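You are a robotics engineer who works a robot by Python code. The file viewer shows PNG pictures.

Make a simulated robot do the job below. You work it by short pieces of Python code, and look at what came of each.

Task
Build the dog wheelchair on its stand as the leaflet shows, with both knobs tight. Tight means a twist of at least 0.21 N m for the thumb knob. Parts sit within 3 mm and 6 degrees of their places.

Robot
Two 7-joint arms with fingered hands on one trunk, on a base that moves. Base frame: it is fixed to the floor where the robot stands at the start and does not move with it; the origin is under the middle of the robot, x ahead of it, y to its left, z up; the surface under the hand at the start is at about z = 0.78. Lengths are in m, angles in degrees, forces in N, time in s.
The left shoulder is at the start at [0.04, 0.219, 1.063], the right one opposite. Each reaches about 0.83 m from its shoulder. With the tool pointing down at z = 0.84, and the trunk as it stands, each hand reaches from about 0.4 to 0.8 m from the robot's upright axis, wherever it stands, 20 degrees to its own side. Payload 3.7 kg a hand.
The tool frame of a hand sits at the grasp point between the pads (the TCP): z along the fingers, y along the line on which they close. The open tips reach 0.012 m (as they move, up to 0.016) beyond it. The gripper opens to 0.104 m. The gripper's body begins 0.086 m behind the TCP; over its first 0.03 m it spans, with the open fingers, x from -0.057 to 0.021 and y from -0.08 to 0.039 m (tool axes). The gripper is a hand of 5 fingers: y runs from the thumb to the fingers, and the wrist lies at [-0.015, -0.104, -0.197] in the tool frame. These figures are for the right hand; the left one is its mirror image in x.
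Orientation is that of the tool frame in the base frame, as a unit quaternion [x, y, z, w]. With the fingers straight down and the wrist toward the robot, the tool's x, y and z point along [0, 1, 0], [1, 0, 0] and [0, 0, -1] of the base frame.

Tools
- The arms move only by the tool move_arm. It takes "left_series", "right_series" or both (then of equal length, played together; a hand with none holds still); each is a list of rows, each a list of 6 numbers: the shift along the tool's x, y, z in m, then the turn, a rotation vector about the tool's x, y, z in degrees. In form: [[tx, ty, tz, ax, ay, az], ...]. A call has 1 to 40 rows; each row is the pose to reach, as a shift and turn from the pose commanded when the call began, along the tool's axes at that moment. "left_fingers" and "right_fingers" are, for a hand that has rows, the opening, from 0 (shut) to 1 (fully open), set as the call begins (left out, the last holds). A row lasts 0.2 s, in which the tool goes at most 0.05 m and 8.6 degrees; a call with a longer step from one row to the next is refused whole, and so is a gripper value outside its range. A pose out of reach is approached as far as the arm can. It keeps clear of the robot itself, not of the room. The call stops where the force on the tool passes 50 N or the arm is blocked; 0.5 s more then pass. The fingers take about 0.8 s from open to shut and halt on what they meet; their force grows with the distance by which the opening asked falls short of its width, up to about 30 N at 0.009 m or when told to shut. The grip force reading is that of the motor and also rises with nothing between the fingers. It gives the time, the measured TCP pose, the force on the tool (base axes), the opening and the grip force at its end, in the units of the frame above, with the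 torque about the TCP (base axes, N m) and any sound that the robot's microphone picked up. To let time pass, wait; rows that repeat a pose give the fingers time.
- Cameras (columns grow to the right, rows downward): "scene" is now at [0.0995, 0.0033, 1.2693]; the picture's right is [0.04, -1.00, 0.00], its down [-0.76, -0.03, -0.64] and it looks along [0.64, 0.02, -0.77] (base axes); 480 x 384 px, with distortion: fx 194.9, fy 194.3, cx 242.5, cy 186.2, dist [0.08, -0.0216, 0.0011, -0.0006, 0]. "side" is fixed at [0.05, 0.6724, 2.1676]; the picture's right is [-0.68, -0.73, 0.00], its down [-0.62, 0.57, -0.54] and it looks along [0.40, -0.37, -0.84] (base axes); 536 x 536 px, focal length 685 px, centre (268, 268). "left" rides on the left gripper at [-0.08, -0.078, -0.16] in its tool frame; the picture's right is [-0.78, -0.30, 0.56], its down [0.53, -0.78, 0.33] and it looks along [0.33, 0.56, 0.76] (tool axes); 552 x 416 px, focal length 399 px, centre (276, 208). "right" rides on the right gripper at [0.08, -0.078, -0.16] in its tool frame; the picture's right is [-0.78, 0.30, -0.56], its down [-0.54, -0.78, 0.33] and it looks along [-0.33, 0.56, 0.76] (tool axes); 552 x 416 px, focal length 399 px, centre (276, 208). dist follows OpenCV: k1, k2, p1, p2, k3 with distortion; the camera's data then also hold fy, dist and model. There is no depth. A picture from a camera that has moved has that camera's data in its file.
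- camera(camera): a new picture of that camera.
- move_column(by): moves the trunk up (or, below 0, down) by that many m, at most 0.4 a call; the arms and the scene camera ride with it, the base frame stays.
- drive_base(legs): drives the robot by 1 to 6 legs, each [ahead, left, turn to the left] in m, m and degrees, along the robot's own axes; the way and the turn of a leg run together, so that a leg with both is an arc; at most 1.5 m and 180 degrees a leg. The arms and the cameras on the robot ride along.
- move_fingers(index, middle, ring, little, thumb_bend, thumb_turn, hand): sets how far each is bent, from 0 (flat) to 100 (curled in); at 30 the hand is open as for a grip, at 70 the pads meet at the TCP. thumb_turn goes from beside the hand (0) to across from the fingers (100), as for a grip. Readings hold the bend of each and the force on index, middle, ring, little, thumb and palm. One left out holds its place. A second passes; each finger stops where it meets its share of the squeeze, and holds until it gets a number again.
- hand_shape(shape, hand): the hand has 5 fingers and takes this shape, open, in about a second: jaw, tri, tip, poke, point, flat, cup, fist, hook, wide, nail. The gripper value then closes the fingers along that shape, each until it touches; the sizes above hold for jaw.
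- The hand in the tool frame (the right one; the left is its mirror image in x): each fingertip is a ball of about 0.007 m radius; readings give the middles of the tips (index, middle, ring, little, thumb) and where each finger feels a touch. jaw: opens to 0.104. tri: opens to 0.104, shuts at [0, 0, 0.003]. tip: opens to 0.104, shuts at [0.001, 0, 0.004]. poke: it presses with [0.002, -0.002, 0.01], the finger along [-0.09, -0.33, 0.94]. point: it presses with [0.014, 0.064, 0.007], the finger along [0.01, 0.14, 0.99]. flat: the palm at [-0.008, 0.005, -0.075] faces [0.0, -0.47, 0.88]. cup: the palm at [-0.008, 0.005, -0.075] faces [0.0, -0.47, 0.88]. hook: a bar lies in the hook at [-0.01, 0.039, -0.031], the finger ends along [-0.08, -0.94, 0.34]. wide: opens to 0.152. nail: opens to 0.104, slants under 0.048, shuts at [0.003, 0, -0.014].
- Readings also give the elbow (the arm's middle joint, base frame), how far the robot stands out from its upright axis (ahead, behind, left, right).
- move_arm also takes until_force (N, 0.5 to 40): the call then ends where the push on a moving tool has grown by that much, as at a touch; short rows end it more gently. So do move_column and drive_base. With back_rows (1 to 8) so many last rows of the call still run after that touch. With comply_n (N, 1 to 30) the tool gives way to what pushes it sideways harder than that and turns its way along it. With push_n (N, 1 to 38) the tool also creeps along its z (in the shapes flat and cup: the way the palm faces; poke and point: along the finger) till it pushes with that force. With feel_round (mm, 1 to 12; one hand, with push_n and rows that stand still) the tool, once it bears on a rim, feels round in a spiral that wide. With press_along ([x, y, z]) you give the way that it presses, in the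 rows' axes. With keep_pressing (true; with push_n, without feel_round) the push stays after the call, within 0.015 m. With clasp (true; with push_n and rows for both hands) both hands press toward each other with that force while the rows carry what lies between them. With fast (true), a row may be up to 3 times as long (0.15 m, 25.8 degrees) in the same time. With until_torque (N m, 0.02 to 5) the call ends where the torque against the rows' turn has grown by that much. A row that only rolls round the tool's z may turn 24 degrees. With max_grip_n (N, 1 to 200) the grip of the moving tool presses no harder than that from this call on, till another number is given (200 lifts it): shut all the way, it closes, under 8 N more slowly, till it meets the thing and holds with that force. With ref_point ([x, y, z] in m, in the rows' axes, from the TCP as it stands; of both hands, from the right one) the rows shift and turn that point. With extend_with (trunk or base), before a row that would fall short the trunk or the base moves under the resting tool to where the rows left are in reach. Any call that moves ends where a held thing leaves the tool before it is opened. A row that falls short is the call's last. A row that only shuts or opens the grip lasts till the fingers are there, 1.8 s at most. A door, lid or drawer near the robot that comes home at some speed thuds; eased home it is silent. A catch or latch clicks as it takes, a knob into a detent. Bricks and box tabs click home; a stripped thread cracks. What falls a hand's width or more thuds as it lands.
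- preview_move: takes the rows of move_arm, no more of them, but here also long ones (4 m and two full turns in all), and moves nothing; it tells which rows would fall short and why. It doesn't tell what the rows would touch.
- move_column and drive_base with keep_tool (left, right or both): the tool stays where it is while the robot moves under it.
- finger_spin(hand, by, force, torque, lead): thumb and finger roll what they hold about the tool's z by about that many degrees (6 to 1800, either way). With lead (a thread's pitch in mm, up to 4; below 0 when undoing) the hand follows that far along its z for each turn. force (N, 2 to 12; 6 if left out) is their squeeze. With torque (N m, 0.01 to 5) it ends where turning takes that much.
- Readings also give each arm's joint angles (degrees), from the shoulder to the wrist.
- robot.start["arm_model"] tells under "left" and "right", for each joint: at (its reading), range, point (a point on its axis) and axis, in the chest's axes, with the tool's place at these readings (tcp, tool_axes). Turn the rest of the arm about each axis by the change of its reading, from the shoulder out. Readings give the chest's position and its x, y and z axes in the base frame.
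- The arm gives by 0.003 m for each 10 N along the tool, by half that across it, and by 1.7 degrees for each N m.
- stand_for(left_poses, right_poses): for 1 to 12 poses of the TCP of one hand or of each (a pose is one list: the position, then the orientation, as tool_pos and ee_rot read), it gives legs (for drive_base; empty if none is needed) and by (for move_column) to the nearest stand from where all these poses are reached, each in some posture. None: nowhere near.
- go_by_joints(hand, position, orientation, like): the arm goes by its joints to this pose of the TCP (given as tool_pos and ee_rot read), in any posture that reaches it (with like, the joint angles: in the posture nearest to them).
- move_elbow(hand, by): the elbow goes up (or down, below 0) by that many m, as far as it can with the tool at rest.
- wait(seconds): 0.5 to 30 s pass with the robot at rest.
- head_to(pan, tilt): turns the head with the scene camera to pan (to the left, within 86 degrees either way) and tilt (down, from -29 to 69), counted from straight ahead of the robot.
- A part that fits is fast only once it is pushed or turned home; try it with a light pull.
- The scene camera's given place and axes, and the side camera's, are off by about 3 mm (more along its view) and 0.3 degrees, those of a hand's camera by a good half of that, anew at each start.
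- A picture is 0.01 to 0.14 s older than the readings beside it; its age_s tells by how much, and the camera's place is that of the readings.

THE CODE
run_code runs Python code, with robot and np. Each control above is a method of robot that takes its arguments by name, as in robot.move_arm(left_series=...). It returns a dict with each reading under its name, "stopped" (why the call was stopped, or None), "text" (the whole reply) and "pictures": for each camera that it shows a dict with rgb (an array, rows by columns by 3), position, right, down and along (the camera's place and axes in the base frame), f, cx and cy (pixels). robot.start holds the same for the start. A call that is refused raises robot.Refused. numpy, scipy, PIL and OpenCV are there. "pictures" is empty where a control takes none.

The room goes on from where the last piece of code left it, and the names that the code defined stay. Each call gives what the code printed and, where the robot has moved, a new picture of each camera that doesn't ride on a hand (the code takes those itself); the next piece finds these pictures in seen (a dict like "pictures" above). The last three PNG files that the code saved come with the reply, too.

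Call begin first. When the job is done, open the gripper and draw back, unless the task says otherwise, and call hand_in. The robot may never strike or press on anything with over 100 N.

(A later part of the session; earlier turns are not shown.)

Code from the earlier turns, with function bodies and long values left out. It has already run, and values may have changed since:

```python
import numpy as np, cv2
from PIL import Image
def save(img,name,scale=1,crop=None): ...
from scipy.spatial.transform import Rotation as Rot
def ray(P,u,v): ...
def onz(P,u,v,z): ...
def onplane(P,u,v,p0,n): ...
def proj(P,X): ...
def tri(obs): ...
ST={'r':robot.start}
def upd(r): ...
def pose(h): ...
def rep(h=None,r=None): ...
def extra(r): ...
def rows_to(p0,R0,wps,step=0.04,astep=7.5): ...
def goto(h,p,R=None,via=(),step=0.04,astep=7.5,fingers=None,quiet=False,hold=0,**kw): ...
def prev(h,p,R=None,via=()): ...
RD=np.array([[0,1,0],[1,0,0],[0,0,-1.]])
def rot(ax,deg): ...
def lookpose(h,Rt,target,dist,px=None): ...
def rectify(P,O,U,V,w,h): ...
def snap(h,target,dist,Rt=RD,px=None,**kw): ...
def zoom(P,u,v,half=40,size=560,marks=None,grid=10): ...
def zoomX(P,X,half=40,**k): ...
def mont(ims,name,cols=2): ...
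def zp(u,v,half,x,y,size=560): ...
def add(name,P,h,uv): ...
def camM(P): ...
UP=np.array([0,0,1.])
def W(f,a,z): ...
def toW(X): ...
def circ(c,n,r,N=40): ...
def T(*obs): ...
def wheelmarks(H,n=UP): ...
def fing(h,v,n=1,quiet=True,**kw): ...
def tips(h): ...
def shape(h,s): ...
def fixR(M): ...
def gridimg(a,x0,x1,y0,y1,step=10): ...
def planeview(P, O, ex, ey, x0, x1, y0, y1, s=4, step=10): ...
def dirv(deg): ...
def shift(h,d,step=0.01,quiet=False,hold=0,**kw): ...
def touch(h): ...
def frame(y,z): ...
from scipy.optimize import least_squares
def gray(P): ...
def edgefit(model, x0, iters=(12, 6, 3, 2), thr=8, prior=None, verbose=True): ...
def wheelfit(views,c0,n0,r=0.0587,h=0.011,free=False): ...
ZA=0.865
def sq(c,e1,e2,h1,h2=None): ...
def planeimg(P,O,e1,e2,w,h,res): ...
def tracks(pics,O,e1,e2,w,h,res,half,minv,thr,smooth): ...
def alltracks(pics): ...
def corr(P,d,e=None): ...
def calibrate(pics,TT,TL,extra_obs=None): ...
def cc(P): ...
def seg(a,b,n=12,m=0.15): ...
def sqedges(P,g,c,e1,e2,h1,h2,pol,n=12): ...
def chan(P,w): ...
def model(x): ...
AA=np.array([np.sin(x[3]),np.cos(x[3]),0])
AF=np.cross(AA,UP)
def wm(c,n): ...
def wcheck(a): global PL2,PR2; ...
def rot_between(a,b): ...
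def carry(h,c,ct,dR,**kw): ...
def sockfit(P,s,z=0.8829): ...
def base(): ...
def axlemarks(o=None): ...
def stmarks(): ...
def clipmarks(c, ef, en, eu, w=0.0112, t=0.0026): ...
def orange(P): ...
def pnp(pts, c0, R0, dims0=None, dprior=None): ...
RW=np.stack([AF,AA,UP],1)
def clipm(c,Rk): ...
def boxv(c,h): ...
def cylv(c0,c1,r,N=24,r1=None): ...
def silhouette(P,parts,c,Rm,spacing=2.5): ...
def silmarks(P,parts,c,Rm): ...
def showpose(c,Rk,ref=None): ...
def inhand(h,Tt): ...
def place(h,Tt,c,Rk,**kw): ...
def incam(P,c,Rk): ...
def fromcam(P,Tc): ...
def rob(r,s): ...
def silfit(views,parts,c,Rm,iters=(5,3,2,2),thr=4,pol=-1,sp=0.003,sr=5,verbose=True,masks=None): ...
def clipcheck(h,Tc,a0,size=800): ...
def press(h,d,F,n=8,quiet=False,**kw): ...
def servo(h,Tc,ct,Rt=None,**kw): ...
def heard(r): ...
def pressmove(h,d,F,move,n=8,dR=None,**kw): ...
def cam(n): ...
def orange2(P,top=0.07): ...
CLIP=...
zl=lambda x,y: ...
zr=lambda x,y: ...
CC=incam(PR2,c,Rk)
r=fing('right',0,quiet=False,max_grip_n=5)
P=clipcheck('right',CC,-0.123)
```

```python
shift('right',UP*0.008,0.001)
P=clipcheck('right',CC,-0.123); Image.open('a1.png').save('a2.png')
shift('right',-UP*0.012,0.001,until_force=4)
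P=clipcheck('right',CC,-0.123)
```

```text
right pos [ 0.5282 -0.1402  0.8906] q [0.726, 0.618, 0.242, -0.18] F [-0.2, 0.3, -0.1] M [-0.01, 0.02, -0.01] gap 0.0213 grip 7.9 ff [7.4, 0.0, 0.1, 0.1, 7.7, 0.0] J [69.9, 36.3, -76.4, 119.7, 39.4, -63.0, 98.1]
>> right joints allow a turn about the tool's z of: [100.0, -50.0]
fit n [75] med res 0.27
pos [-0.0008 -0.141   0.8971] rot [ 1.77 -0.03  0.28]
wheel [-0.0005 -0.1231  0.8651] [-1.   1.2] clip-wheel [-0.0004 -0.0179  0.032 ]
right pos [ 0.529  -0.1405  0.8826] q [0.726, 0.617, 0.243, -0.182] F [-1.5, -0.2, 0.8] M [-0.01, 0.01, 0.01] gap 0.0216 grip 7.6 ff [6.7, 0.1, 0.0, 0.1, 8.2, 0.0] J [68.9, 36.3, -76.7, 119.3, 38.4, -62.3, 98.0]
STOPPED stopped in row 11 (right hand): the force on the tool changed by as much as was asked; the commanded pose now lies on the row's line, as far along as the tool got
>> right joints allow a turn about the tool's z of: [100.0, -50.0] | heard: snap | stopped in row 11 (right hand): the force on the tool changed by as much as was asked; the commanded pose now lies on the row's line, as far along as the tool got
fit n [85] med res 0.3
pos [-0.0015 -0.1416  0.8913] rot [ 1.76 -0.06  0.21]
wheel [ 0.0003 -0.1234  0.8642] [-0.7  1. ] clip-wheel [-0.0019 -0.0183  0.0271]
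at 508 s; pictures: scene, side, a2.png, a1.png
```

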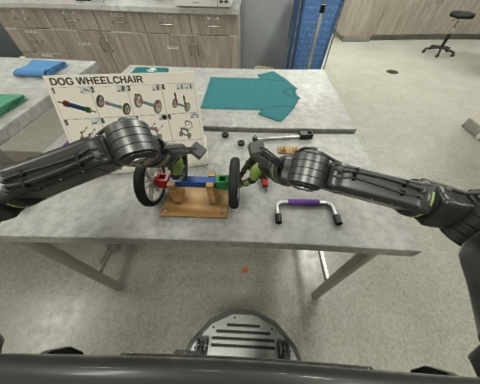

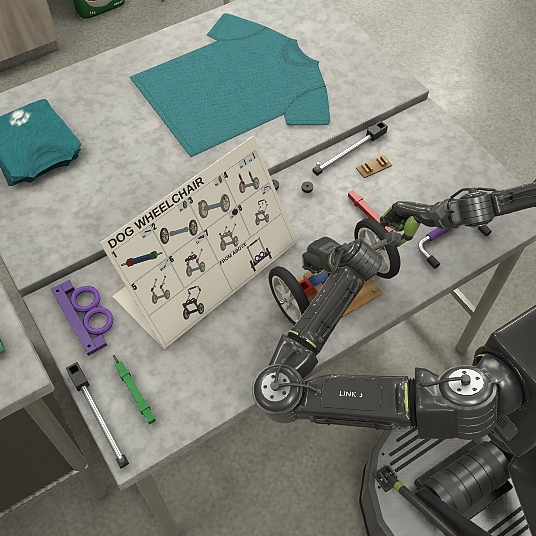

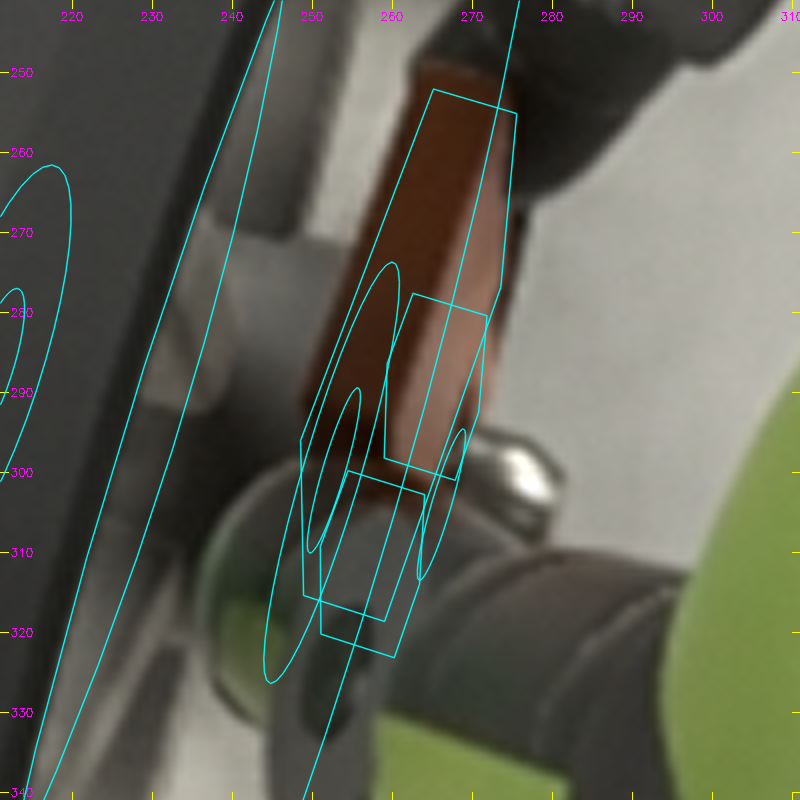

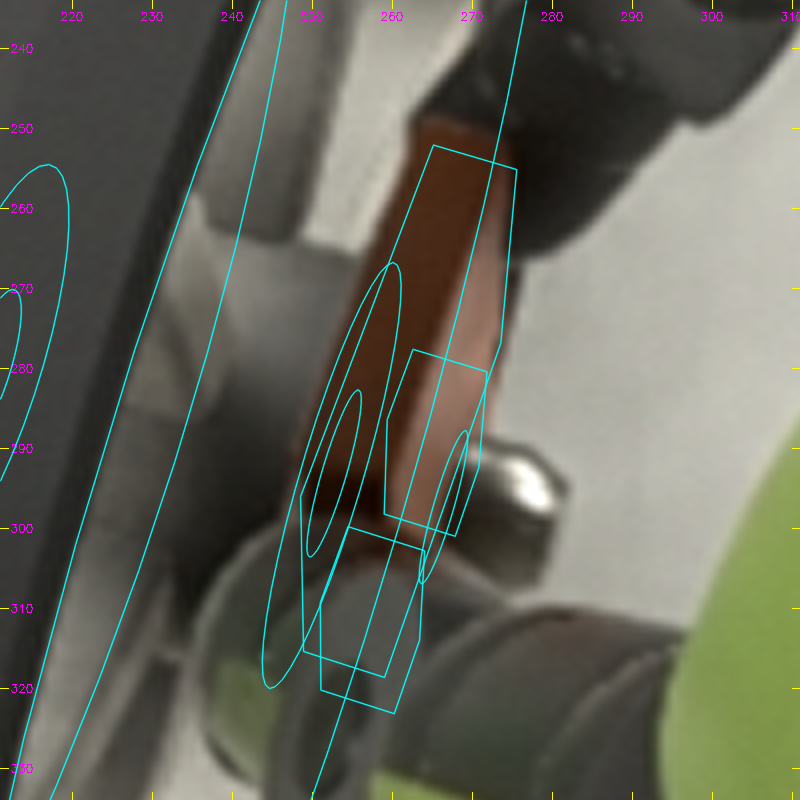

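```python
ok=True
for F in (5,3,1.5):
    r=fing('right',0,n=2,quiet=True,max_grip_n=F); print(F,r['right_finger forces'],r['right_force'],r['right_finger_gap'],heard(r))
    if heard(r): ok=False; break
if ok:
    r=fing('right',0.28,n=3,quiet=False); ok=not heard(r)
P=cam('right'); save(zoomX(P,W(0,-0.14,0.878),50,size=700),'a2.png'); print(ok)
```

```text
5 [4.9, 0.1, 0.0, 0.0, 5.3, 0.0] [-0.2, 0.4, 1.2] 0.022 []
3 [3.1, 0.0, 0.0, 0.1, 3.2, 0.0] [-0.5, -0.8, 2.5] 0.0218 []
1.5 [1.4, 0.0, 0.0, 0.0, 1.9, 0.1] [0.1, 0.1, 2.2] 0.0219 []
right pos [ 0.5285 -0.1403  0.8827] q [0.726, 0.617, 0.242, -0.182] F [0.4, 0.0, 0.5] M [0.05, 0.01, 0.02] gap 0.0273 grip 0.1 ff [0.0, 0.0, 0.0, 0.1, 0.0, 0.1] J [68.8, 36.2, -76.8, 119.3, 38.2, -62.3, 98.0]
>> right joints allow a turn about the tool's z of: [100.0, -50.0]
True
at 512 s; pictures: scene, side, a2.png
```

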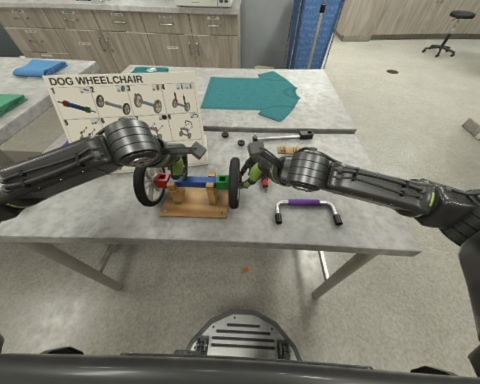

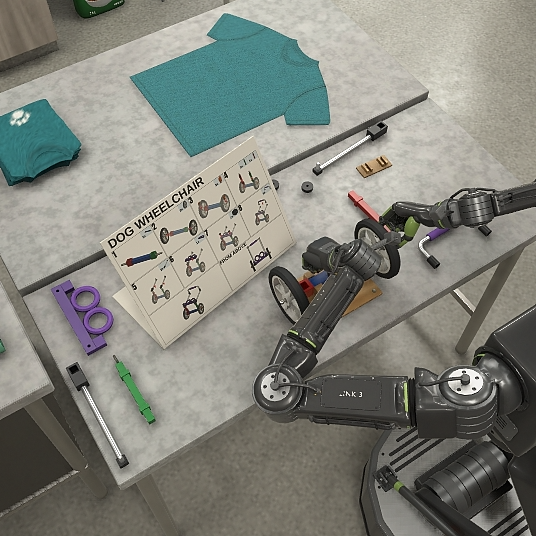

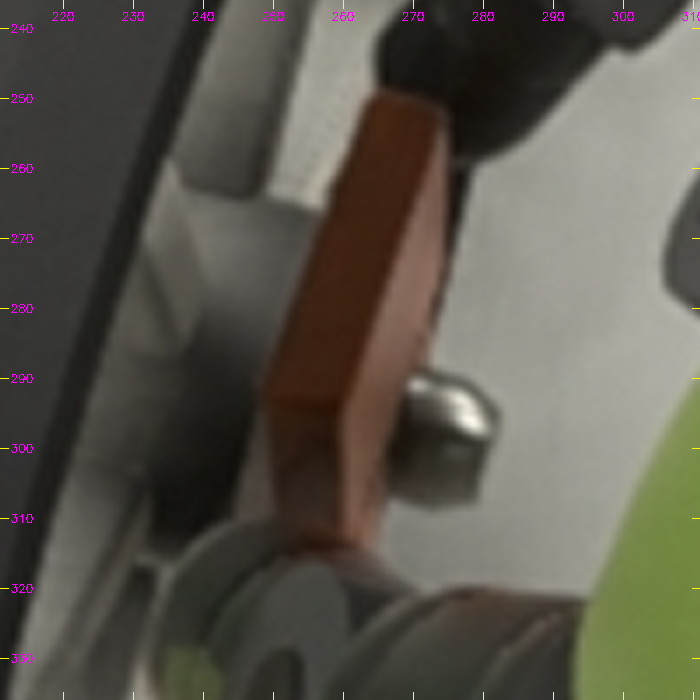

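```python
fing('right',0.40,n=2,quiet=False)
shift('right',-AA*0.035+UP*0.012,0.005,until_force=3)
shift('left',UP*0.12,0.01)
P=cam('right')
cw,n=wheelfit([P],W(0,-0.123,ZA),AA,r=0.0591,h=0.0098); print(toW(cw))
c,Rk=silfit([(P,orange2(P))],CLIP,cw-AA*0.017+UP*0.026,RW,sp=0.0015,sr=3); showpose(c,Rk)
save(zoomX(P,W(0,-0.14,0.878),50,size=800,marks=silmarks(P,CLIP,c,Rk)),'a1.png')
```

```text
right pos [ 0.5285 -0.1403  0.8828] q [0.727, 0.617, 0.241, -0.181] F [0.1, -0.2, 0.8] M [0.0, -0.02, 0.01] gap 0.0387 grip 0.1 ff [0.0, 0.0, 0.0, 0.0, 0.0, 0.0] J [68.8, 36.2, -76.8, 119.3, 38.2, -62.3, 98.0]
>> right joints allow a turn about the tool's z of: [100.0, -50.0]
right pos [ 0.5213 -0.1752  0.894 ] q [0.726, 0.618, 0.243, -0.18] F [0.3, -0.1, -1.3] M [0.0, 0.0, 0.0] gap 0.0387 grip 0.0 ff [0.1, 0.0, 0.1, 0.0, 0.0, 0.0] J [69.3, 42.9, -74.8, 122.2, 42.7, -60.2, 94.7]
>> right joints allow a turn about the tool's z of: [100.0, -40.0]
left pos [0.5577 0.0208 0.9967] q [0.766, 0.643, 0.003, 0.0] F [0.4, 0.2, 0.2] M [-0.01, 0.01, 0.04] gap 0.0002 grip 0.0 ff [0.0, 0.0, 0.1, 0.0, 0.1, 0.0] J [82.1, 47.1, -57.5, 119.2, 62.7, -100.7, 60.8]
>> left joints allow a turn about the tool's z of: [210.0, -140.0]
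fit n [118] med res 0.24
[ 0.0006 -0.1227  0.8636]
sil n [38] med 0.26
pos [ 0.0009 -0.1395  0.8905] rot [-2.29 -0.21 -1.93]
at 518 s; pictures: scene, side, a1.png
```

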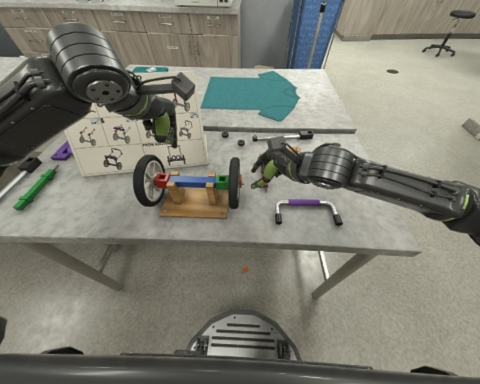

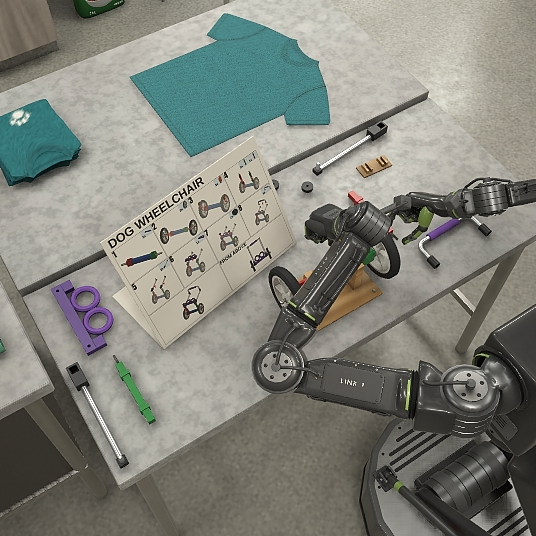

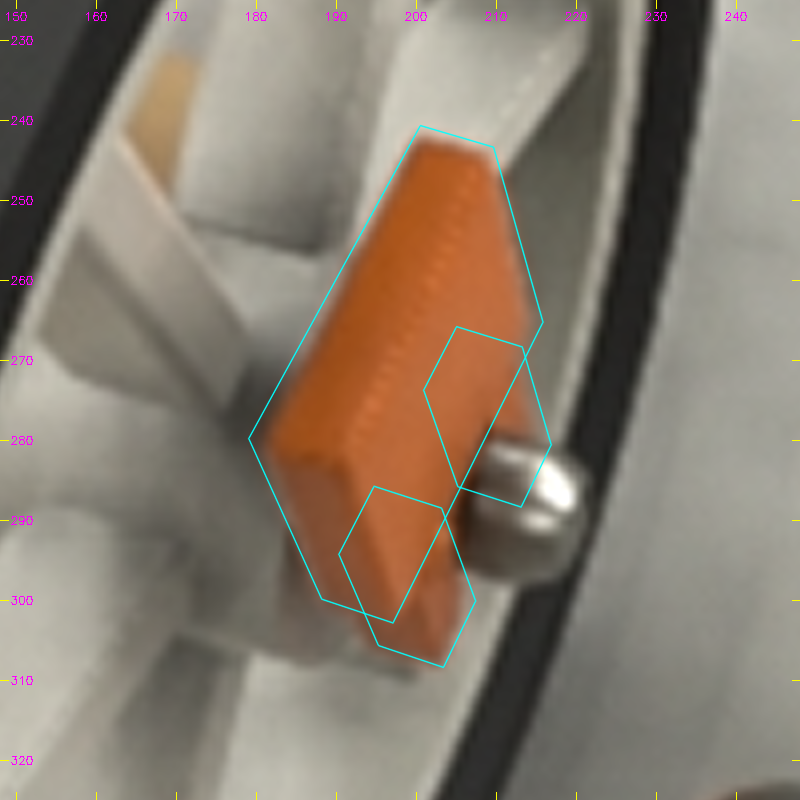

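```python
def RB():
    x,y,h=base(); return np.array([x,y,0]),rot('z',h)
def fromrobot(p): o,Rb_=RB(); return o+Rb_@np.array(p)
def torobot(p): o,Rb_=RB(); return Rb_.T@(np.array(p)-o)
goto('right',fromrobot([0.42,-0.27,1.03]),RB()[1]@rot('y',-10)@RD,via=[(pose('right')[0]-AA*0.04+UP*0.08,None)],quiet=True)
goto('left',fromrobot([0.42,0.27,1.05]),RB()[1]@rot('y',-10)@RD,via=[(pose('left')[0]+UP*0.04,None)],quiet=True)
ims=[]
for pan,tilt in ((86,45),(-86,45),(86,10),(-86,10)):
    upd(robot.head_to(pan=pan,tilt=tilt)); ims.append(cam('scene')); 
upd(robot.head_to(pan=0,tilt=60))
mont([P['rgb'] for P in ims],'a1.png'); HS=ims
print(ST['r']['trunk travel left (down, up)'],ST['r']['chest position'],ST['r']['stands out'])
```

```text
[-0.324, 0.148] [0.0624, -0.0755, 1.0865] [0.464, 0.388, 0.585, 0.589]
at 536 s; pictures: scene, side, a1.png
```

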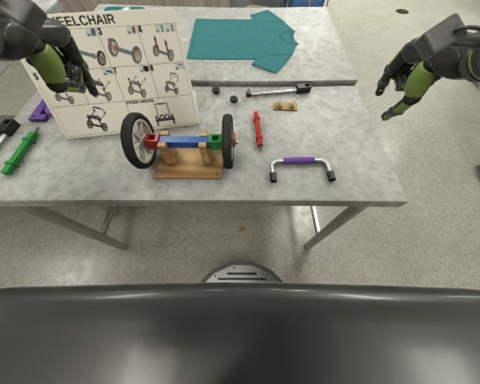

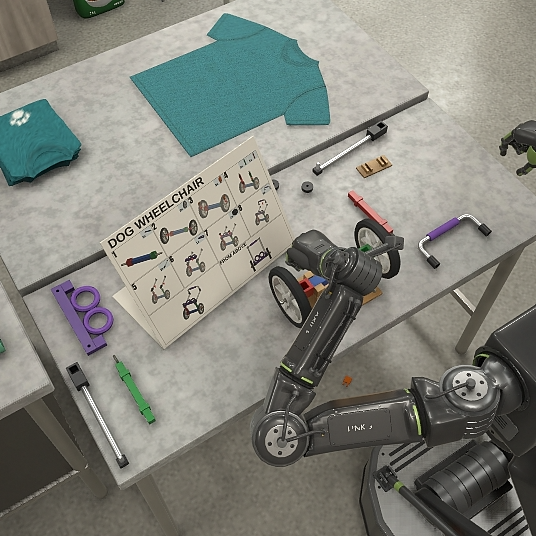

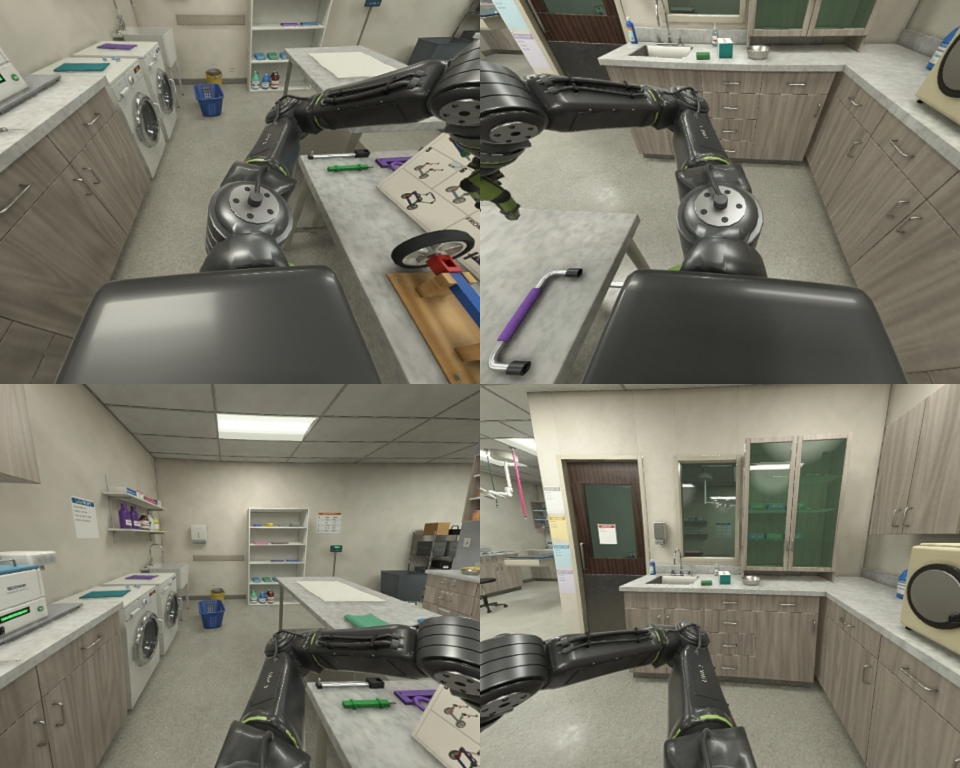

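```python
for P,pts,z in ((HS[0],[(115,275),(150,180),(130,230)],0.0),(HS[0],[(0,183),(105,78)],0.9),(HS[1],[(360,40*0+100+0),(480,118),(845-480,70)],0.9),(HS[1],[(805-480,165),(905-480,330)],0)):
    print([toW(onz(P,u,v,z)) for u,v in pts])
Sc=seen['scene']; Sd=seen['side']
print('clip',tri([(Sc,242.5,229),(Sd,346,380)]),onz(Sd,346,380,0.003),onz(Sc,242.5,229,0.003))
print('base',base(),toW(RB()[0]))
for z in (0.15,0.25,0.3): print(z,[torobot(onz(Sd,u,v,z)).round(3) for u,v in ((362,500),(366,470),(378,440),(395,422),(368,530))],torobot(onz(Sc,243,262,z)))
mont([zoom(Sd,346,380,15,grid=5),zoom(Sd,420,470,70)],'a1.png')
print('legs',[toW(onz(Sc,u,v,0)) for u,v in ((125,247),(307,247))])
```

```text
[array([-1.2102,  0.4824,  0.    ]), array([-1.2324,  1.3635,  0.    ]), array([-1.232,  0.81 ,  0.   ])]
[array([-1.0825,  0.3793,  0.9   ]), array([-1.1669,  1.2864,  0.9   ])]
[array([-0.947 , -1.2848,  0.9   ]), array([-1.3481, -1.1062,  0.9   ]), array([-1.1345, -1.7769,  0.9   ])]
[array([-1.1846, -1.9164,  0.    ]), array([-1.3788, -0.5482,  0.    ])]
clip (array([ 0.5552, -0.1633, -0.0118]), array([0.0043, 0.0043])) [ 0.5561 -0.1591  0.003 ] [ 0.5462 -0.1615  0.003 ]
base [0.0623, -0.0744, -10.3] [-0.4698 -0.1599  0.    ]
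0.15 [array([0.132, 0.235, 0.15 ]), array([0.195, 0.173, 0.15 ]), array([0.248, 0.088, 0.15 ]), array([0.265, 0.01 , 0.15 ]), array([0.057, 0.27 , 0.15 ])] [ 0.2636 -0.0029  0.15  ]
0.25 [array([0.118, 0.259, 0.25 ]), array([0.178, 0.201, 0.25 ]), array([0.228, 0.12 , 0.25 ]), array([0.244, 0.045, 0.25 ]), array([0.047, 0.293, 0.25 ])] [ 0.248  -0.0027  0.25  ]
0.3 [array([0.111, 0.272, 0.3  ]), array([0.169, 0.214, 0.3  ]), array([0.218, 0.136, 0.3  ]), array([0.234, 0.063, 0.3  ]), array([0.042, 0.304, 0.3  ])] [ 0.2402 -0.0026  0.3   ]
legs [array([-0.086 ,  0.5742,  0.    ]), array([-0.0905, -0.5695,  0.    ])]
at 536 s; pictures: a1.png
```

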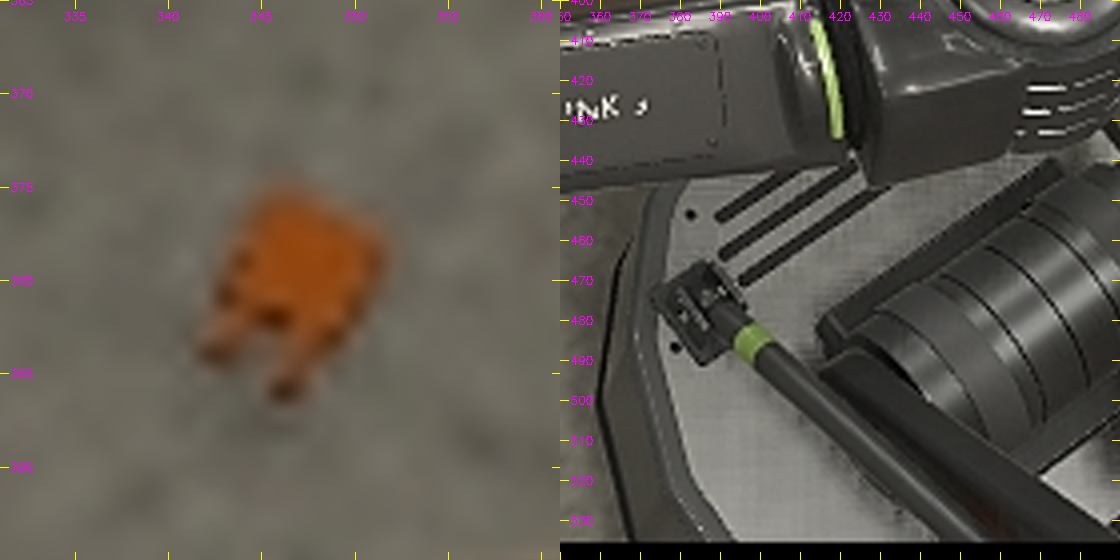

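```python
AM=robot.start['arm_model']
def chest(): 
    r=ST['r']; return np.array(r['chest position']),fixR(np.array(r['chest axes']).T)
def fk(h,q,ch=None):
    m=AM[h]; Rm=np.eye(3); t=np.zeros(3); pts=[]
    for i in range(7):
        p=np.array(m['point'][i]); a=np.array(m['axis'][i]); pts.append(Rm@p+t)
        Ri=Rot.from_rotvec(a/np.linalg.norm(a)*np.radians(q[i]-m['at'][i])).as_matrix()
        t=t+Rm@(p-Ri@p); Rm=Rm@Ri
    tcp=Rm@np.array(m['tcp'])+t; Rt_=Rm@fixR(np.array(m['tool_axes']).T)
    if ch is not None: return ch[0]+ch[1]@tcp,ch[1]@Rt_,np.array([ch[0]+ch[1]@p for p in pts])
    return tcp,Rt_,np.array(pts)
for h in ('left','right'):
    p,Rt_,pts=fk(h,ST['r'][h+'_joint angles'],chest()); print(p-pose(h)[0],np.degrees(Rot.from_matrix(Rt_.T@pose(h)[1]).as_rotvec()),pts[3],ST['r'][h+'_elbow'])
def ik(h,p,Rt_,q0,ch,w=0.002):
    lo,hi=np.array(AM[h]['range']).T; q0=np.clip(q0,lo+1.01,hi-1.01)
    def res(q):
        a,b,_=fk(h,q,ch); return np.r_[(a-p)*100,np.degrees(Rot.from_matrix(b.T@Rt_).as_rotvec())*0.3,(q-q0)*w]
    s=least_squares(res,q0,bounds=(lo+1,hi-1)); return s.x,np.linalg.norm(s.fun[:6])
chF=(W(-0.477,-0.225,0.7625),rot('z',-85))
FC=np.array([0.553,-0.160,0.0]); RF=rot('z',23)@RD
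rng=np.random.default_rng(0); lo,hi=np.array(AM['left']['range']).T
for z in (0.012,0.12):
  seenq=[]
  for k in range(14):
    q,e=ik('left',FC+UP*z,RF,np.r_[rng.uniform(-20,30),rng.uniform(0,40),rng.uniform(-120,120),40,rng.uniform(-150,150),rng.uniform(-60,60),rng.uniform(-150,150)],chF)
    if e<0.1: print(z,q.round(0),'elbow',toW(fk('left',q,chF)[2][3]).round(3))
```

```text
[-0.001 -0.     0.003] [ 0.2683  0.0949 -0.0756] [0.3129 0.3986 1.0802] [0.3156, 0.3976, 1.0765]
[-0.0018  0.0004  0.0017] [ 0.1062 -0.0022  0.0042] [ 0.111  -0.6118  1.0999] [0.1136, -0.6128, 1.0986]
0.012 [  22.   30. -146.   41. -131.   31.   18.] elbow [-0.087 -0.251  0.498]
0.012 [-10.   4.  45.  41. 130.  31. -72.] elbow [-0.228 -0.156  0.45 ]
0.012 [  9.  -1. 102.  41. -86. -11.  85.] elbow [-0.231 -0.245  0.449]
0.012 [  20.   32. -138.   41. -135.   34.   15.] elbow [-0.082 -0.241  0.5  ]
0.012 [ 18.   3. 129.  41. 163.  -2. 170.] elbow [-0.202 -0.278  0.459]
0.012 [  22.   30. -146.   41.   49.  -31. -162.] elbow [-0.087 -0.251  0.498]
0.012 [ 18.   3. 128.  41.  -9.   2. -18.] elbow [-0.203 -0.277  0.458]
0.012 [-12.  31. -35.  41.  -4. -44. 150.] elbow [-0.121 -0.124  0.487]
0.012 [ -7.   2.  55.  41. 124.  27. -77.] elbow [-0.236 -0.172  0.448]
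0.012 [ -7.  35. -56.  41.   6. -44. 160.] elbow [-0.098 -0.141  0.495]
0.012 [-15.  13.  18.  41. -35. -38. 122.] elbow [-0.197 -0.126  0.461]
0.012 [-16.  21.  -5.  41. -21. -42. 135.] elbow [-0.162 -0.115  0.473]
0.012 [ -7.   2.  55.  41. -56. -27. 103.] elbow [-0.236 -0.171  0.448]
0.12 [-34.  11.  22.  83. -19. -58. 105.] elbow [-0.232 -0.036  0.494]
0.12 [ 41.   2. 146.  83.  14. -24. -62.] elbow [-0.186 -0.387  0.512]
0.12 [-14.  59. -60.  83.  13. -62. 169.] elbow [-0.011 -0.104  0.588]
0.12 [   0.   61.  -82.   83. -163.   60.   -2.] elbow [ 0.005 -0.138  0.594]
0.12 [ 40.   1. 146.  83.  13. -23. -61.] elbow [-0.187 -0.386  0.512]
0.12 [  28.   58. -122.   83. -156.   55.   15.] elbow [ 0.016 -0.208  0.599]
0.12 [-35.  15.  17.  83. 163.  60. -69.] elbow [-0.213 -0.027  0.503]
0.12 [ -18.  -10.   54.   83.  150.   46. -107.] elbow [-0.314 -0.132  0.459]
0.12 [-11.  60. -65.  83.  14. -62. 171.] elbow [-0.007 -0.111  0.589]
0.12 [-20.  57. -50.  83.  10. -63. 164.] elbow [-0.022 -0.087  0.583]
0.12 [ 16. -16. 105.  83. -25. -28.  18.] elbow [-0.301 -0.302  0.464]
0.12 [-23.  -6.  46.  83. -28. -50.  81.] elbow [-0.301 -0.104  0.465]
at 536 s; pictures: none, as the robot has not moved
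```

```python
def drive_to(xy,hd,**kw):
    o,Rb_=RB(); d=Rb_.T@(np.array([xy[0],xy[1],0])-o); dh=hd-base()[2]
    legs=[]
    if np.linalg.norm(d)>0.003: legs.append([float(d[0]),float(d[1]),0])
    if abs(dh)>0.5: legs.append([0,0,float(dh)])
    r=upd(robot.drive_base(legs=legs,**kw)); extra(r); print('base',base(),toW(RB()[0]),r['stands out'],r['stopped']); return r
drive_to(W(-0.62,-0.225,0),base()[2])
for h in ('left','right'):
    r=upd(robot.move_elbow(hand=h,by=-0.2)); extra(r); print(h,torobot(r[h+'_elbow']),r[h+'_joint angles'])
print(r['stands out'])
```

```text
base [-0.0951, -0.1119, -10.1] [-0.6182 -0.2246  0.    ] [0.463, 0.388, 0.585, 0.589] None
>> left hand out of reach, approached as far as the arm can: row 1
left [0.2201 0.4659 1.0016] [59.8, 52.3, -15.9, 131.6, 61.4, -113.3, 45.2]
>> right hand out of reach, approached as far as the arm can: row 1
right [ 0.2192 -0.4644  0.9819] [54.3, 51.1, -13.6, 133.9, 57.9, -112.9, 44.8]
[0.465, 0.388, 0.546, 0.542]
at 541 s; pictures: scene, side
```

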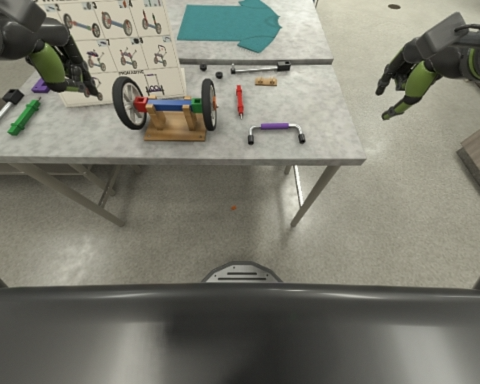

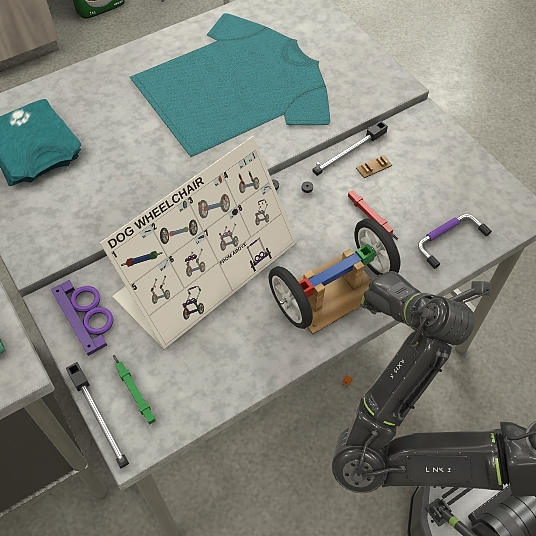

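```python
upd(robot.move_column(by=0.10))
drive_to(W(-0.62,-0.225,0),-85)
rep(); print(ST['r']['trunk travel left (down, up)'])
for h in ('left','right'): print(toW(ST['r'][h+'_elbow']),toW(pose(h)[0]))
```

```text
base [-0.0978, -0.1129, -84.3] [-0.6206 -0.2261  0.    ] [0.465, 0.328, 0.545, 0.541] None
left pos [ 0.212  -0.5043  1.1504] q [0.995, 0.044, 0.003, 0.086] F [1.2, -0.4, 0.0] M [-0.03, -0.02, 0.03] gap 0.0002 grip 0.2 ff [0.0, 0.1, 0.1, 0.1, 0.0, 0.0] J [60.3, 52.1, -15.9, 131.6, 61.6, -113.7, 45.3]
right pos [-0.3214 -0.5586  1.1295] q [0.995, 0.047, 0.006, 0.088] F [-0.1, -0.1, -0.4] M [0.0, 0.02, -0.04] gap 0.0387 grip 0.1 ff [0.1, 0.1, 0.1, 0.1, 0.0, 0.0] J [54.4, 50.7, -13.4, 133.9, 57.6, -113.4, 44.6]
[-0.422, 0.049]
[-0.1104 -0.3141  1.1027] [-0.2467 -0.5567  1.1504]
[-1.0052 -0.5618  1.0829] [-0.7621 -0.7042  1.1295]
at 546 s; pictures: scene, side
```

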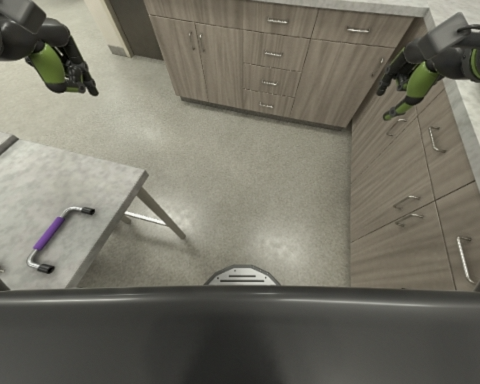

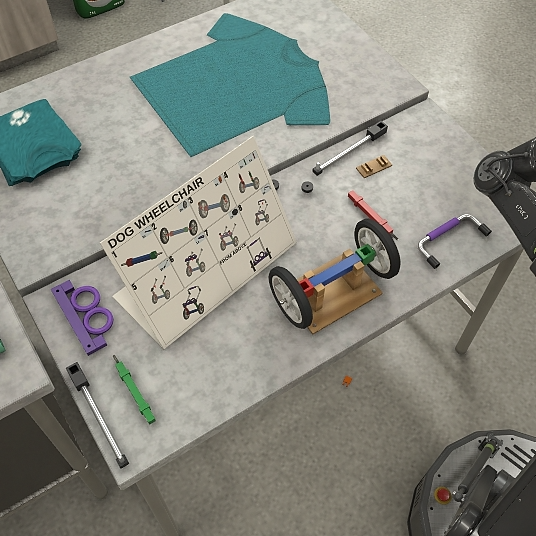

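```python
def armpts(h,q,ch):
    p,Rt_,pts=fk(h,q,ch); s=1 if h=='right' else -1
    o=[(pts[1]+(pts[3]-pts[1])*t,0.07) for t in np.linspace(0,1,5)]+[(pts[3]+(pts[5]-pts[3])*t,0.055) for t in np.linspace(0.2,1,5)]
    o+=[(p+Rt_@np.array(v),r) for v,r in (((s*0.08,-0.078,-0.16),0.03),((-s*0.02,-0.04,-0.12),0.05),((-s*0.02,0.0,-0.06),0.05),((0,0,-0.01),0.03))]
    return o
def tabclear(h,q,ch,ztop=0.78,zbot=0.70):
    d=[]
    for X,r in armpts(h,q,ch):
        w=toW(X); d.append(np.linalg.norm([max(-0.152-w[0],0),max(-0.61-w[1],0),max(w[2]-ztop,zbot-w[2],0)])-r)
    return min(d)
def gj(h,q,chk=True):
    ch=chest(); q0=np.array(ST['r'][h+'_joint angles']); q=np.array(q,float)
    p,Rt_,_=fk(h,q,ch)
    r=upd(robot.go_by_joints(hand=h,position=[float(x) for x in p],orientation=[float(x) for x in Rot.from_matrix(Rt_).as_quat()],like=[float(x) for x in q]))
    print(h,r[h+'_joint angles'],toW(pose(h)[0]).round(3),'F',r[h+'_force'],r['stopped']); extra(r); return r
ch=chest()
qL0=np.array(ST['r']['left_joint angles']); qL1=np.array([30,12,0,115,30,-50,70]); qL2=np.array([0,8,15,95,0,-40,95]); qL3=np.array([-30,12,20,78,-19,-56,108])
for a,b in ((qL0,qL1),(qL1,qL2),(qL2,qL3)):
    print([round(tabclear('left',a+(b-a)*t,ch),3) for t in np.linspace(0,1,6)],torobot(fk('left',b,ch)[0]).round(2))
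for z in np.linspace(ch[0][2],0.7625,5): print(z,round(tabclear('left',qL3,(np.r_[ch[0][:2],z],ch[1])),3),round(tabclear('left',qL2,(np.r_[ch[0][:2],z],ch[1])),3),toW(fk('left',qL3,(np.r_[ch[0][:2],z],ch[1]))[0]))
qR1=np.array([30,12,0,115,30,-50,45]); print(torobot(fk('right',qR1,ch)[0]),torobot(fk('right',qR1,ch)[2][3]))
```

```text
[np.float64(0.253), np.float64(0.216), np.float64(0.177), np.float64(0.145), np.float64(0.127), np.float64(0.129)] [0.59 0.16 1.18]
[np.float64(0.129), np.float64(0.124), np.float64(0.124), np.float64(0.119), np.float64(0.034), np.float64(-0.04)] [0.54 0.38 0.78]
[np.float64(-0.04), np.float64(-0.05), np.float64(-0.05), np.float64(-0.034), np.float64(-0.03), np.float64(-0.02)] [0.09 0.51 0.53]
1.1837 -0.02 -0.04 [-0.1085 -0.1763  0.5252]
1.0784 0.039 -0.05 [-0.1085 -0.1763  0.4199]
0.9731 0.107 -0.03 [-0.1085 -0.1763  0.3146]
0.8677999999999999 0.154 0.043 [-0.1085 -0.1763  0.2093]
0.7625 0.167 0.149 [-0.1085 -0.1763  0.104 ]
[ 0.5957 -0.1595  1.1606] [ 0.2117 -0.2836  0.9255]
at 546 s; pictures: none, as the robot has not moved
```

```python
gj('right',(np.array(ST['r']['right_joint angles'])+qR1)/2); gj('right',qR1)
qL1=np.array([28,8,-5,115,20,-45,70])
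gj('left',(np.array(ST['r']['left_joint angles'])+qL1)/2); gj('left',qL1)
drive_to(W(-0.62,0.05,0),-85)
r=upd(robot.move_column(by=-0.2)); extra(r); print(r['stands out'],r['chest position'])
ims=[]
for pan,tilt in ((60,55),):
    upd(robot.head_to(pan=pan,tilt=tilt))
rep()
```

```text
right [60.4, 61.6, -40.9, 125.2, 50.1, -55.9, 70.4] [-0.643 -0.776  1.159] F [0.4, 0.1, -1.1] None
right [103.8, 59.5, -113.4, 115.2, -23.0, -40.2, 169.3] [-0.61  -0.846  1.163] F [0.8, -0.3, 0.7] None
left [79.4, 63.4, -63.1, 123.9, 46.1, -50.1, 92.4] [-0.329 -0.698  1.173] F [-0.1, 0.7, 0.5] None
left [78.2, 54.9, -85.6, 115.2, 159.8, 44.6, -7.4] [-0.334 -0.769  1.162] F [-0.1, 0.2, 0.0] None
base [-0.0488, 0.1561, -85.3] [-0.6199  0.0474  0.    ] [0.63, 0.328, 0.533, 0.557] None
[0.629, 0.429, 0.533, 0.556] [-0.0456, 0.1562, 0.9852]
left pos [ 0.1277 -0.4313  0.9614] q [0.718, 0.161, -0.585, 0.342] F [-0.2, -0.4, -0.1] M [0.02, 0.0, -0.01] gap 0.0002 grip 0.1 ff [0.0, 0.0, 0.1, 0.1, 0.0, 0.0] J [78.3, 54.9, -85.8, 114.9, 159.7, 44.4, -7.1]
right pos [-0.1577 -0.452   0.9629] q [0.807, -0.021, 0.478, 0.347] F [0.1, -0.2, 0.7] M [0.05, -0.03, 0.03] gap 0.0387 grip 0.0 ff [0.0, 0.0, 0.1, 0.0, 0.1, 0.0] J [104.6, 59.3, -113.7, 115.1, -22.2, -40.0, 169.0]
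at 564 s; pictures: scene, side
```

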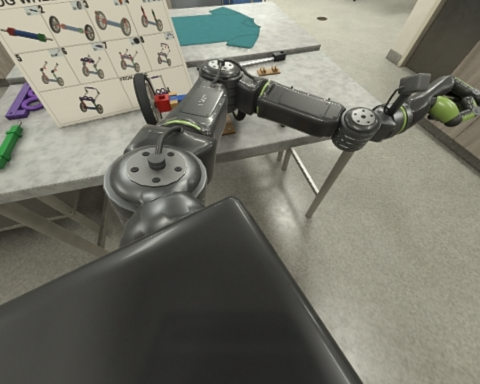

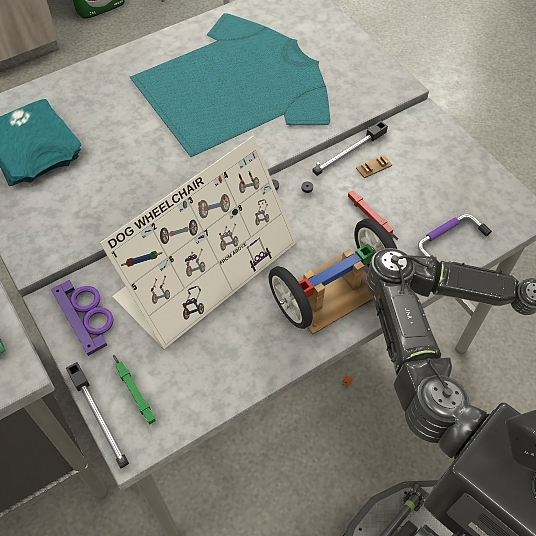

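```python
print(toW(ST['r']['left_elbow']))
r=upd(robot.move_column(by=0.2)); extra(r)
for h in ('left','right'):
    r=upd(robot.move_elbow(hand=h,by=-0.3)); extra(r); print(h,torobot(r[h+'_elbow']),r[h+'_joint angles'])
print(r['stands out'],r['chest position'])
```

```text
[-0.1049 -0.0603  0.947 ]
>> left hand out of reach, approached as far as the arm can: row 1
left [0.2277 0.464  1.1066] [64.6, 53.2, -69.1, 115.0, 163.3, 41.7, -19.1]
>> right hand out of reach, approached as far as the arm can: row 1
right [ 0.2041 -0.3697  0.961 ] [32.8, 30.0, -13.8, 115.4, 24.4, -41.8, 69.1]
[0.63, 0.328, 0.534, 0.446] [-0.0455, 0.1529, 1.1843]
at 571 s; pictures: scene, side
```

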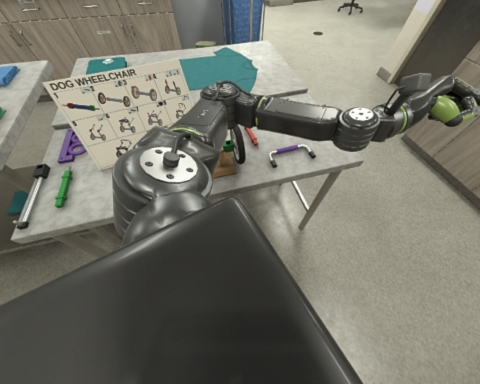

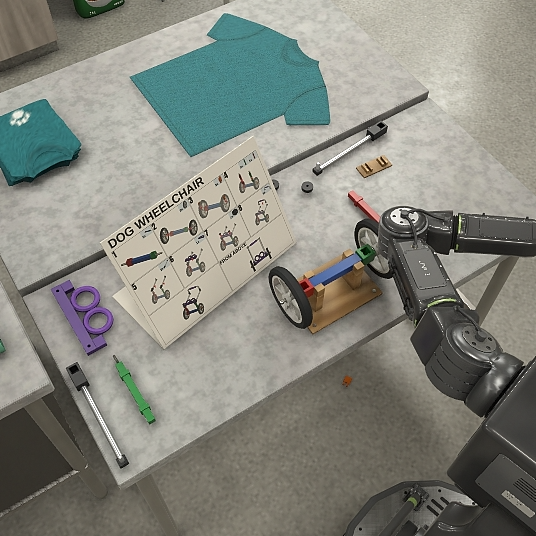

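```python
drive_to(W(-0.68,0.0,0),-85)
gj('left',[79.4,63.4,-63.1,123.9,46.1,-50.1,80])
r=upd(robot.move_elbow(hand='left',by=-0.3)); extra(r); print(torobot(r['left_elbow']),r['left_joint angles'])
r=upd(robot.move_elbow(hand='right',by=-0.1)); extra(r); print(torobot(r['right_elbow']),r['right_joint angles'])
print(r['stands out'])
```

```text
base [-0.1203, 0.1219, -85.4] [-0.6842  0.0011  0.    ] [0.63, 0.328, 0.533, 0.448] None
left [79.1, 63.6, -63.8, 124.5, 44.8, -49.5, 81.0] [-0.394 -0.473  1.166] F [-0.2, -0.3, -0.1] None
>> left hand out of reach, approached as far as the arm can: row 1
[0.2663 0.2815 0.9713] [42.4, 9.3, 3.1, 124.6, 31.6, -93.3, 28.0]
>> right hand out of reach, approached as far as the arm can: row 1
[ 0.2125 -0.2757  0.9284] [29.7, 11.6, 0.4, 115.3, 30.5, -50.2, 44.2]
[0.63, 0.324, 0.326, 0.338]
at 580 s; pictures: scene, side
```

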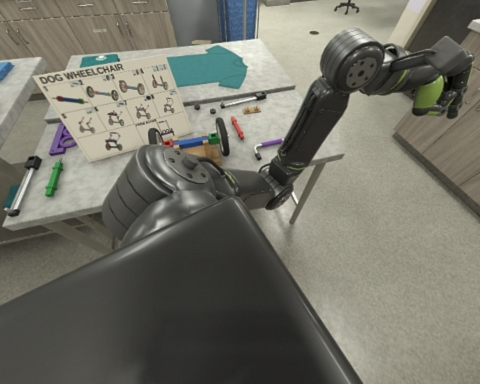

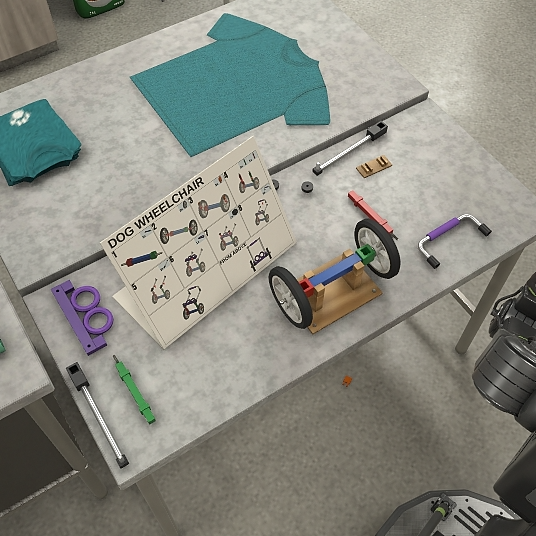

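```python
r=upd(robot.move_column(by=-0.25)); extra(r); print(r['stands out'],r['chest position'],r['trunk travel left (down, up)'])
r=upd(robot.move_column(by=r['trunk travel left (down, up)'][0]+0.002)); extra(r); print(r['stands out'],r['chest position'],r['trunk travel left (down, up)'],r['chest axes'])
def hop(h,q,n=3):
    q0=np.array(ST['r'][h+'_joint angles']); q=np.array(q,float); ch=chest()
    wps=[fk(h,q0+(q-q0)*t,ch)[:2] for t in np.linspace(0,1,n+1)[1:]]
    r=goto(h,*wps[-1],via=wps[:-1],step=0.03,astep=5,quiet=True); extra(r)
    qq=r[h+'_joint angles']; print(qq,'tcp',toW(pose(h)[0]).round(3),'rob',torobot(pose(h)[0]).round(2),'elbow',toW(r[h+'_elbow']).round(3),'clear',round(tabclear(h,qq,chest()),3),'chest z',r['chest position'][2])
hop('left',[30,12,5,110,22,-75,45])
hop('left',[15,14,10,95,12,-58,65])
```

```text
[0.63, 0.443, 0.321, 0.339] [-0.1127, 0.1202, 0.9408] [-0.176, 0.295]
[0.629, 0.478, 0.323, 0.339] [-0.1117, 0.121, 0.7677] [-0.002, 0.469] [[0.0806, -0.9967, -0.0008], [0.9967, 0.0806, 0.0], [0.0001, -0.0008, 1.0]]
>> left joints allow a turn about the tool's z of: [210.0, -60.0]
[30.6, 13.7, 3.7, 110.3, 22.4, -75.2, 46.8] tcp [-0.304 -0.521  0.627] rob [0.6  0.23 0.63] elbow [-0.339 -0.13   0.508] clear 0.071 chest z 0.7648
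>> left joints allow a turn about the tool's z of: [50.0, -160.0]
[14.9, 12.5, 11.4, 95.5, 11.5, -58.3, 63.5] tcp [-0.201 -0.487  0.435] rob [0.59 0.34 0.44] elbow [-0.36  -0.056  0.472] clear 0.095 chest z 0.7662
at 591 s; pictures: scene, side
```

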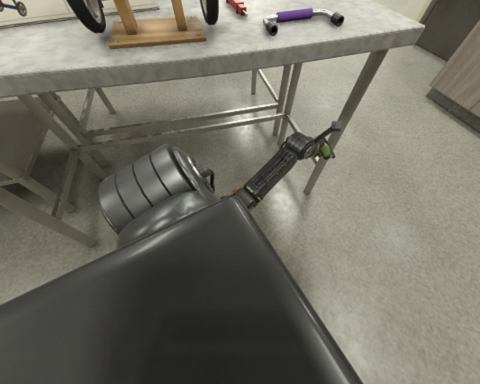

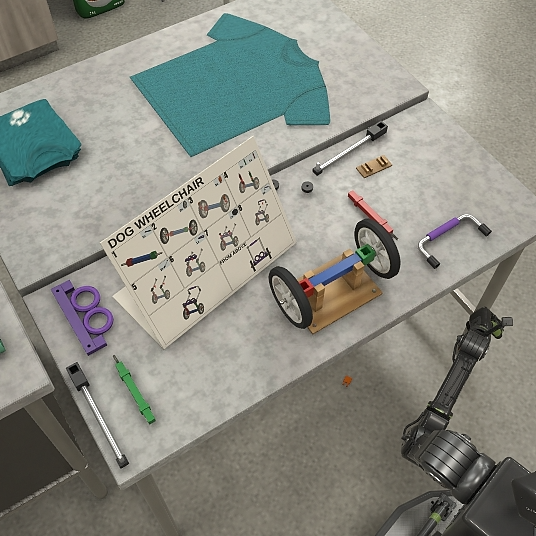

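```python
hop('left',[-5,12,12,80,0,-50,85])
hop('left',[-20,14,16,70,-14,-50,103])
RF=rot('z',23)@RD
p=pose('left')[0]; 
qf,e=ik('left',fromrobot([0.075,0.50,0.09]),RF,np.array(ST['r']['left_joint angles']),chest()); print(qf,e)
hop('left',qf)
shape('left','tip'); fing('left',0.42)
P=cam('left'); save(P,'a1.png',2); print(proj(P,FC))
```

```text
>> left joints allow a turn about the tool's z of: [120.0, -110.0]
[-5.5, 13.5, 10.7, 80.7, 0.5, -50.3, 86.4] tcp [-0.192 -0.299  0.184] rob [0.42 0.4  0.18] elbow [-0.382  0.05   0.457] clear 0.211 chest z 0.7654
>> left joints allow a turn about the tool's z of: [120.0, -100.0]
[-20.0, 11.3, 20.6, 70.9, -14.9, -49.4, 98.5] tcp [-0.164 -0.045  0.086] rob [0.18 0.49 0.09] elbow [-0.409  0.121  0.466] clear 0.222 chest z 0.7645
[-28.1226   7.2013  23.528   74.5174 -25.4075 -53.7026 105.9089] 0.00039670236408364683
>> left joints allow a turn about the tool's z of: [180.0, -140.0]
[-29.4, 12.3, 16.2, 74.0, -22.1, -56.0, 112.7] tcp [-0.182  0.053  0.089] rob [0.08 0.5  0.09] elbow [-0.42   0.169  0.491] clear 0.226 chest z 0.7651
[[820.1925 -76.734 ]]
at 601 s; pictures: scene, side, a1.png
```

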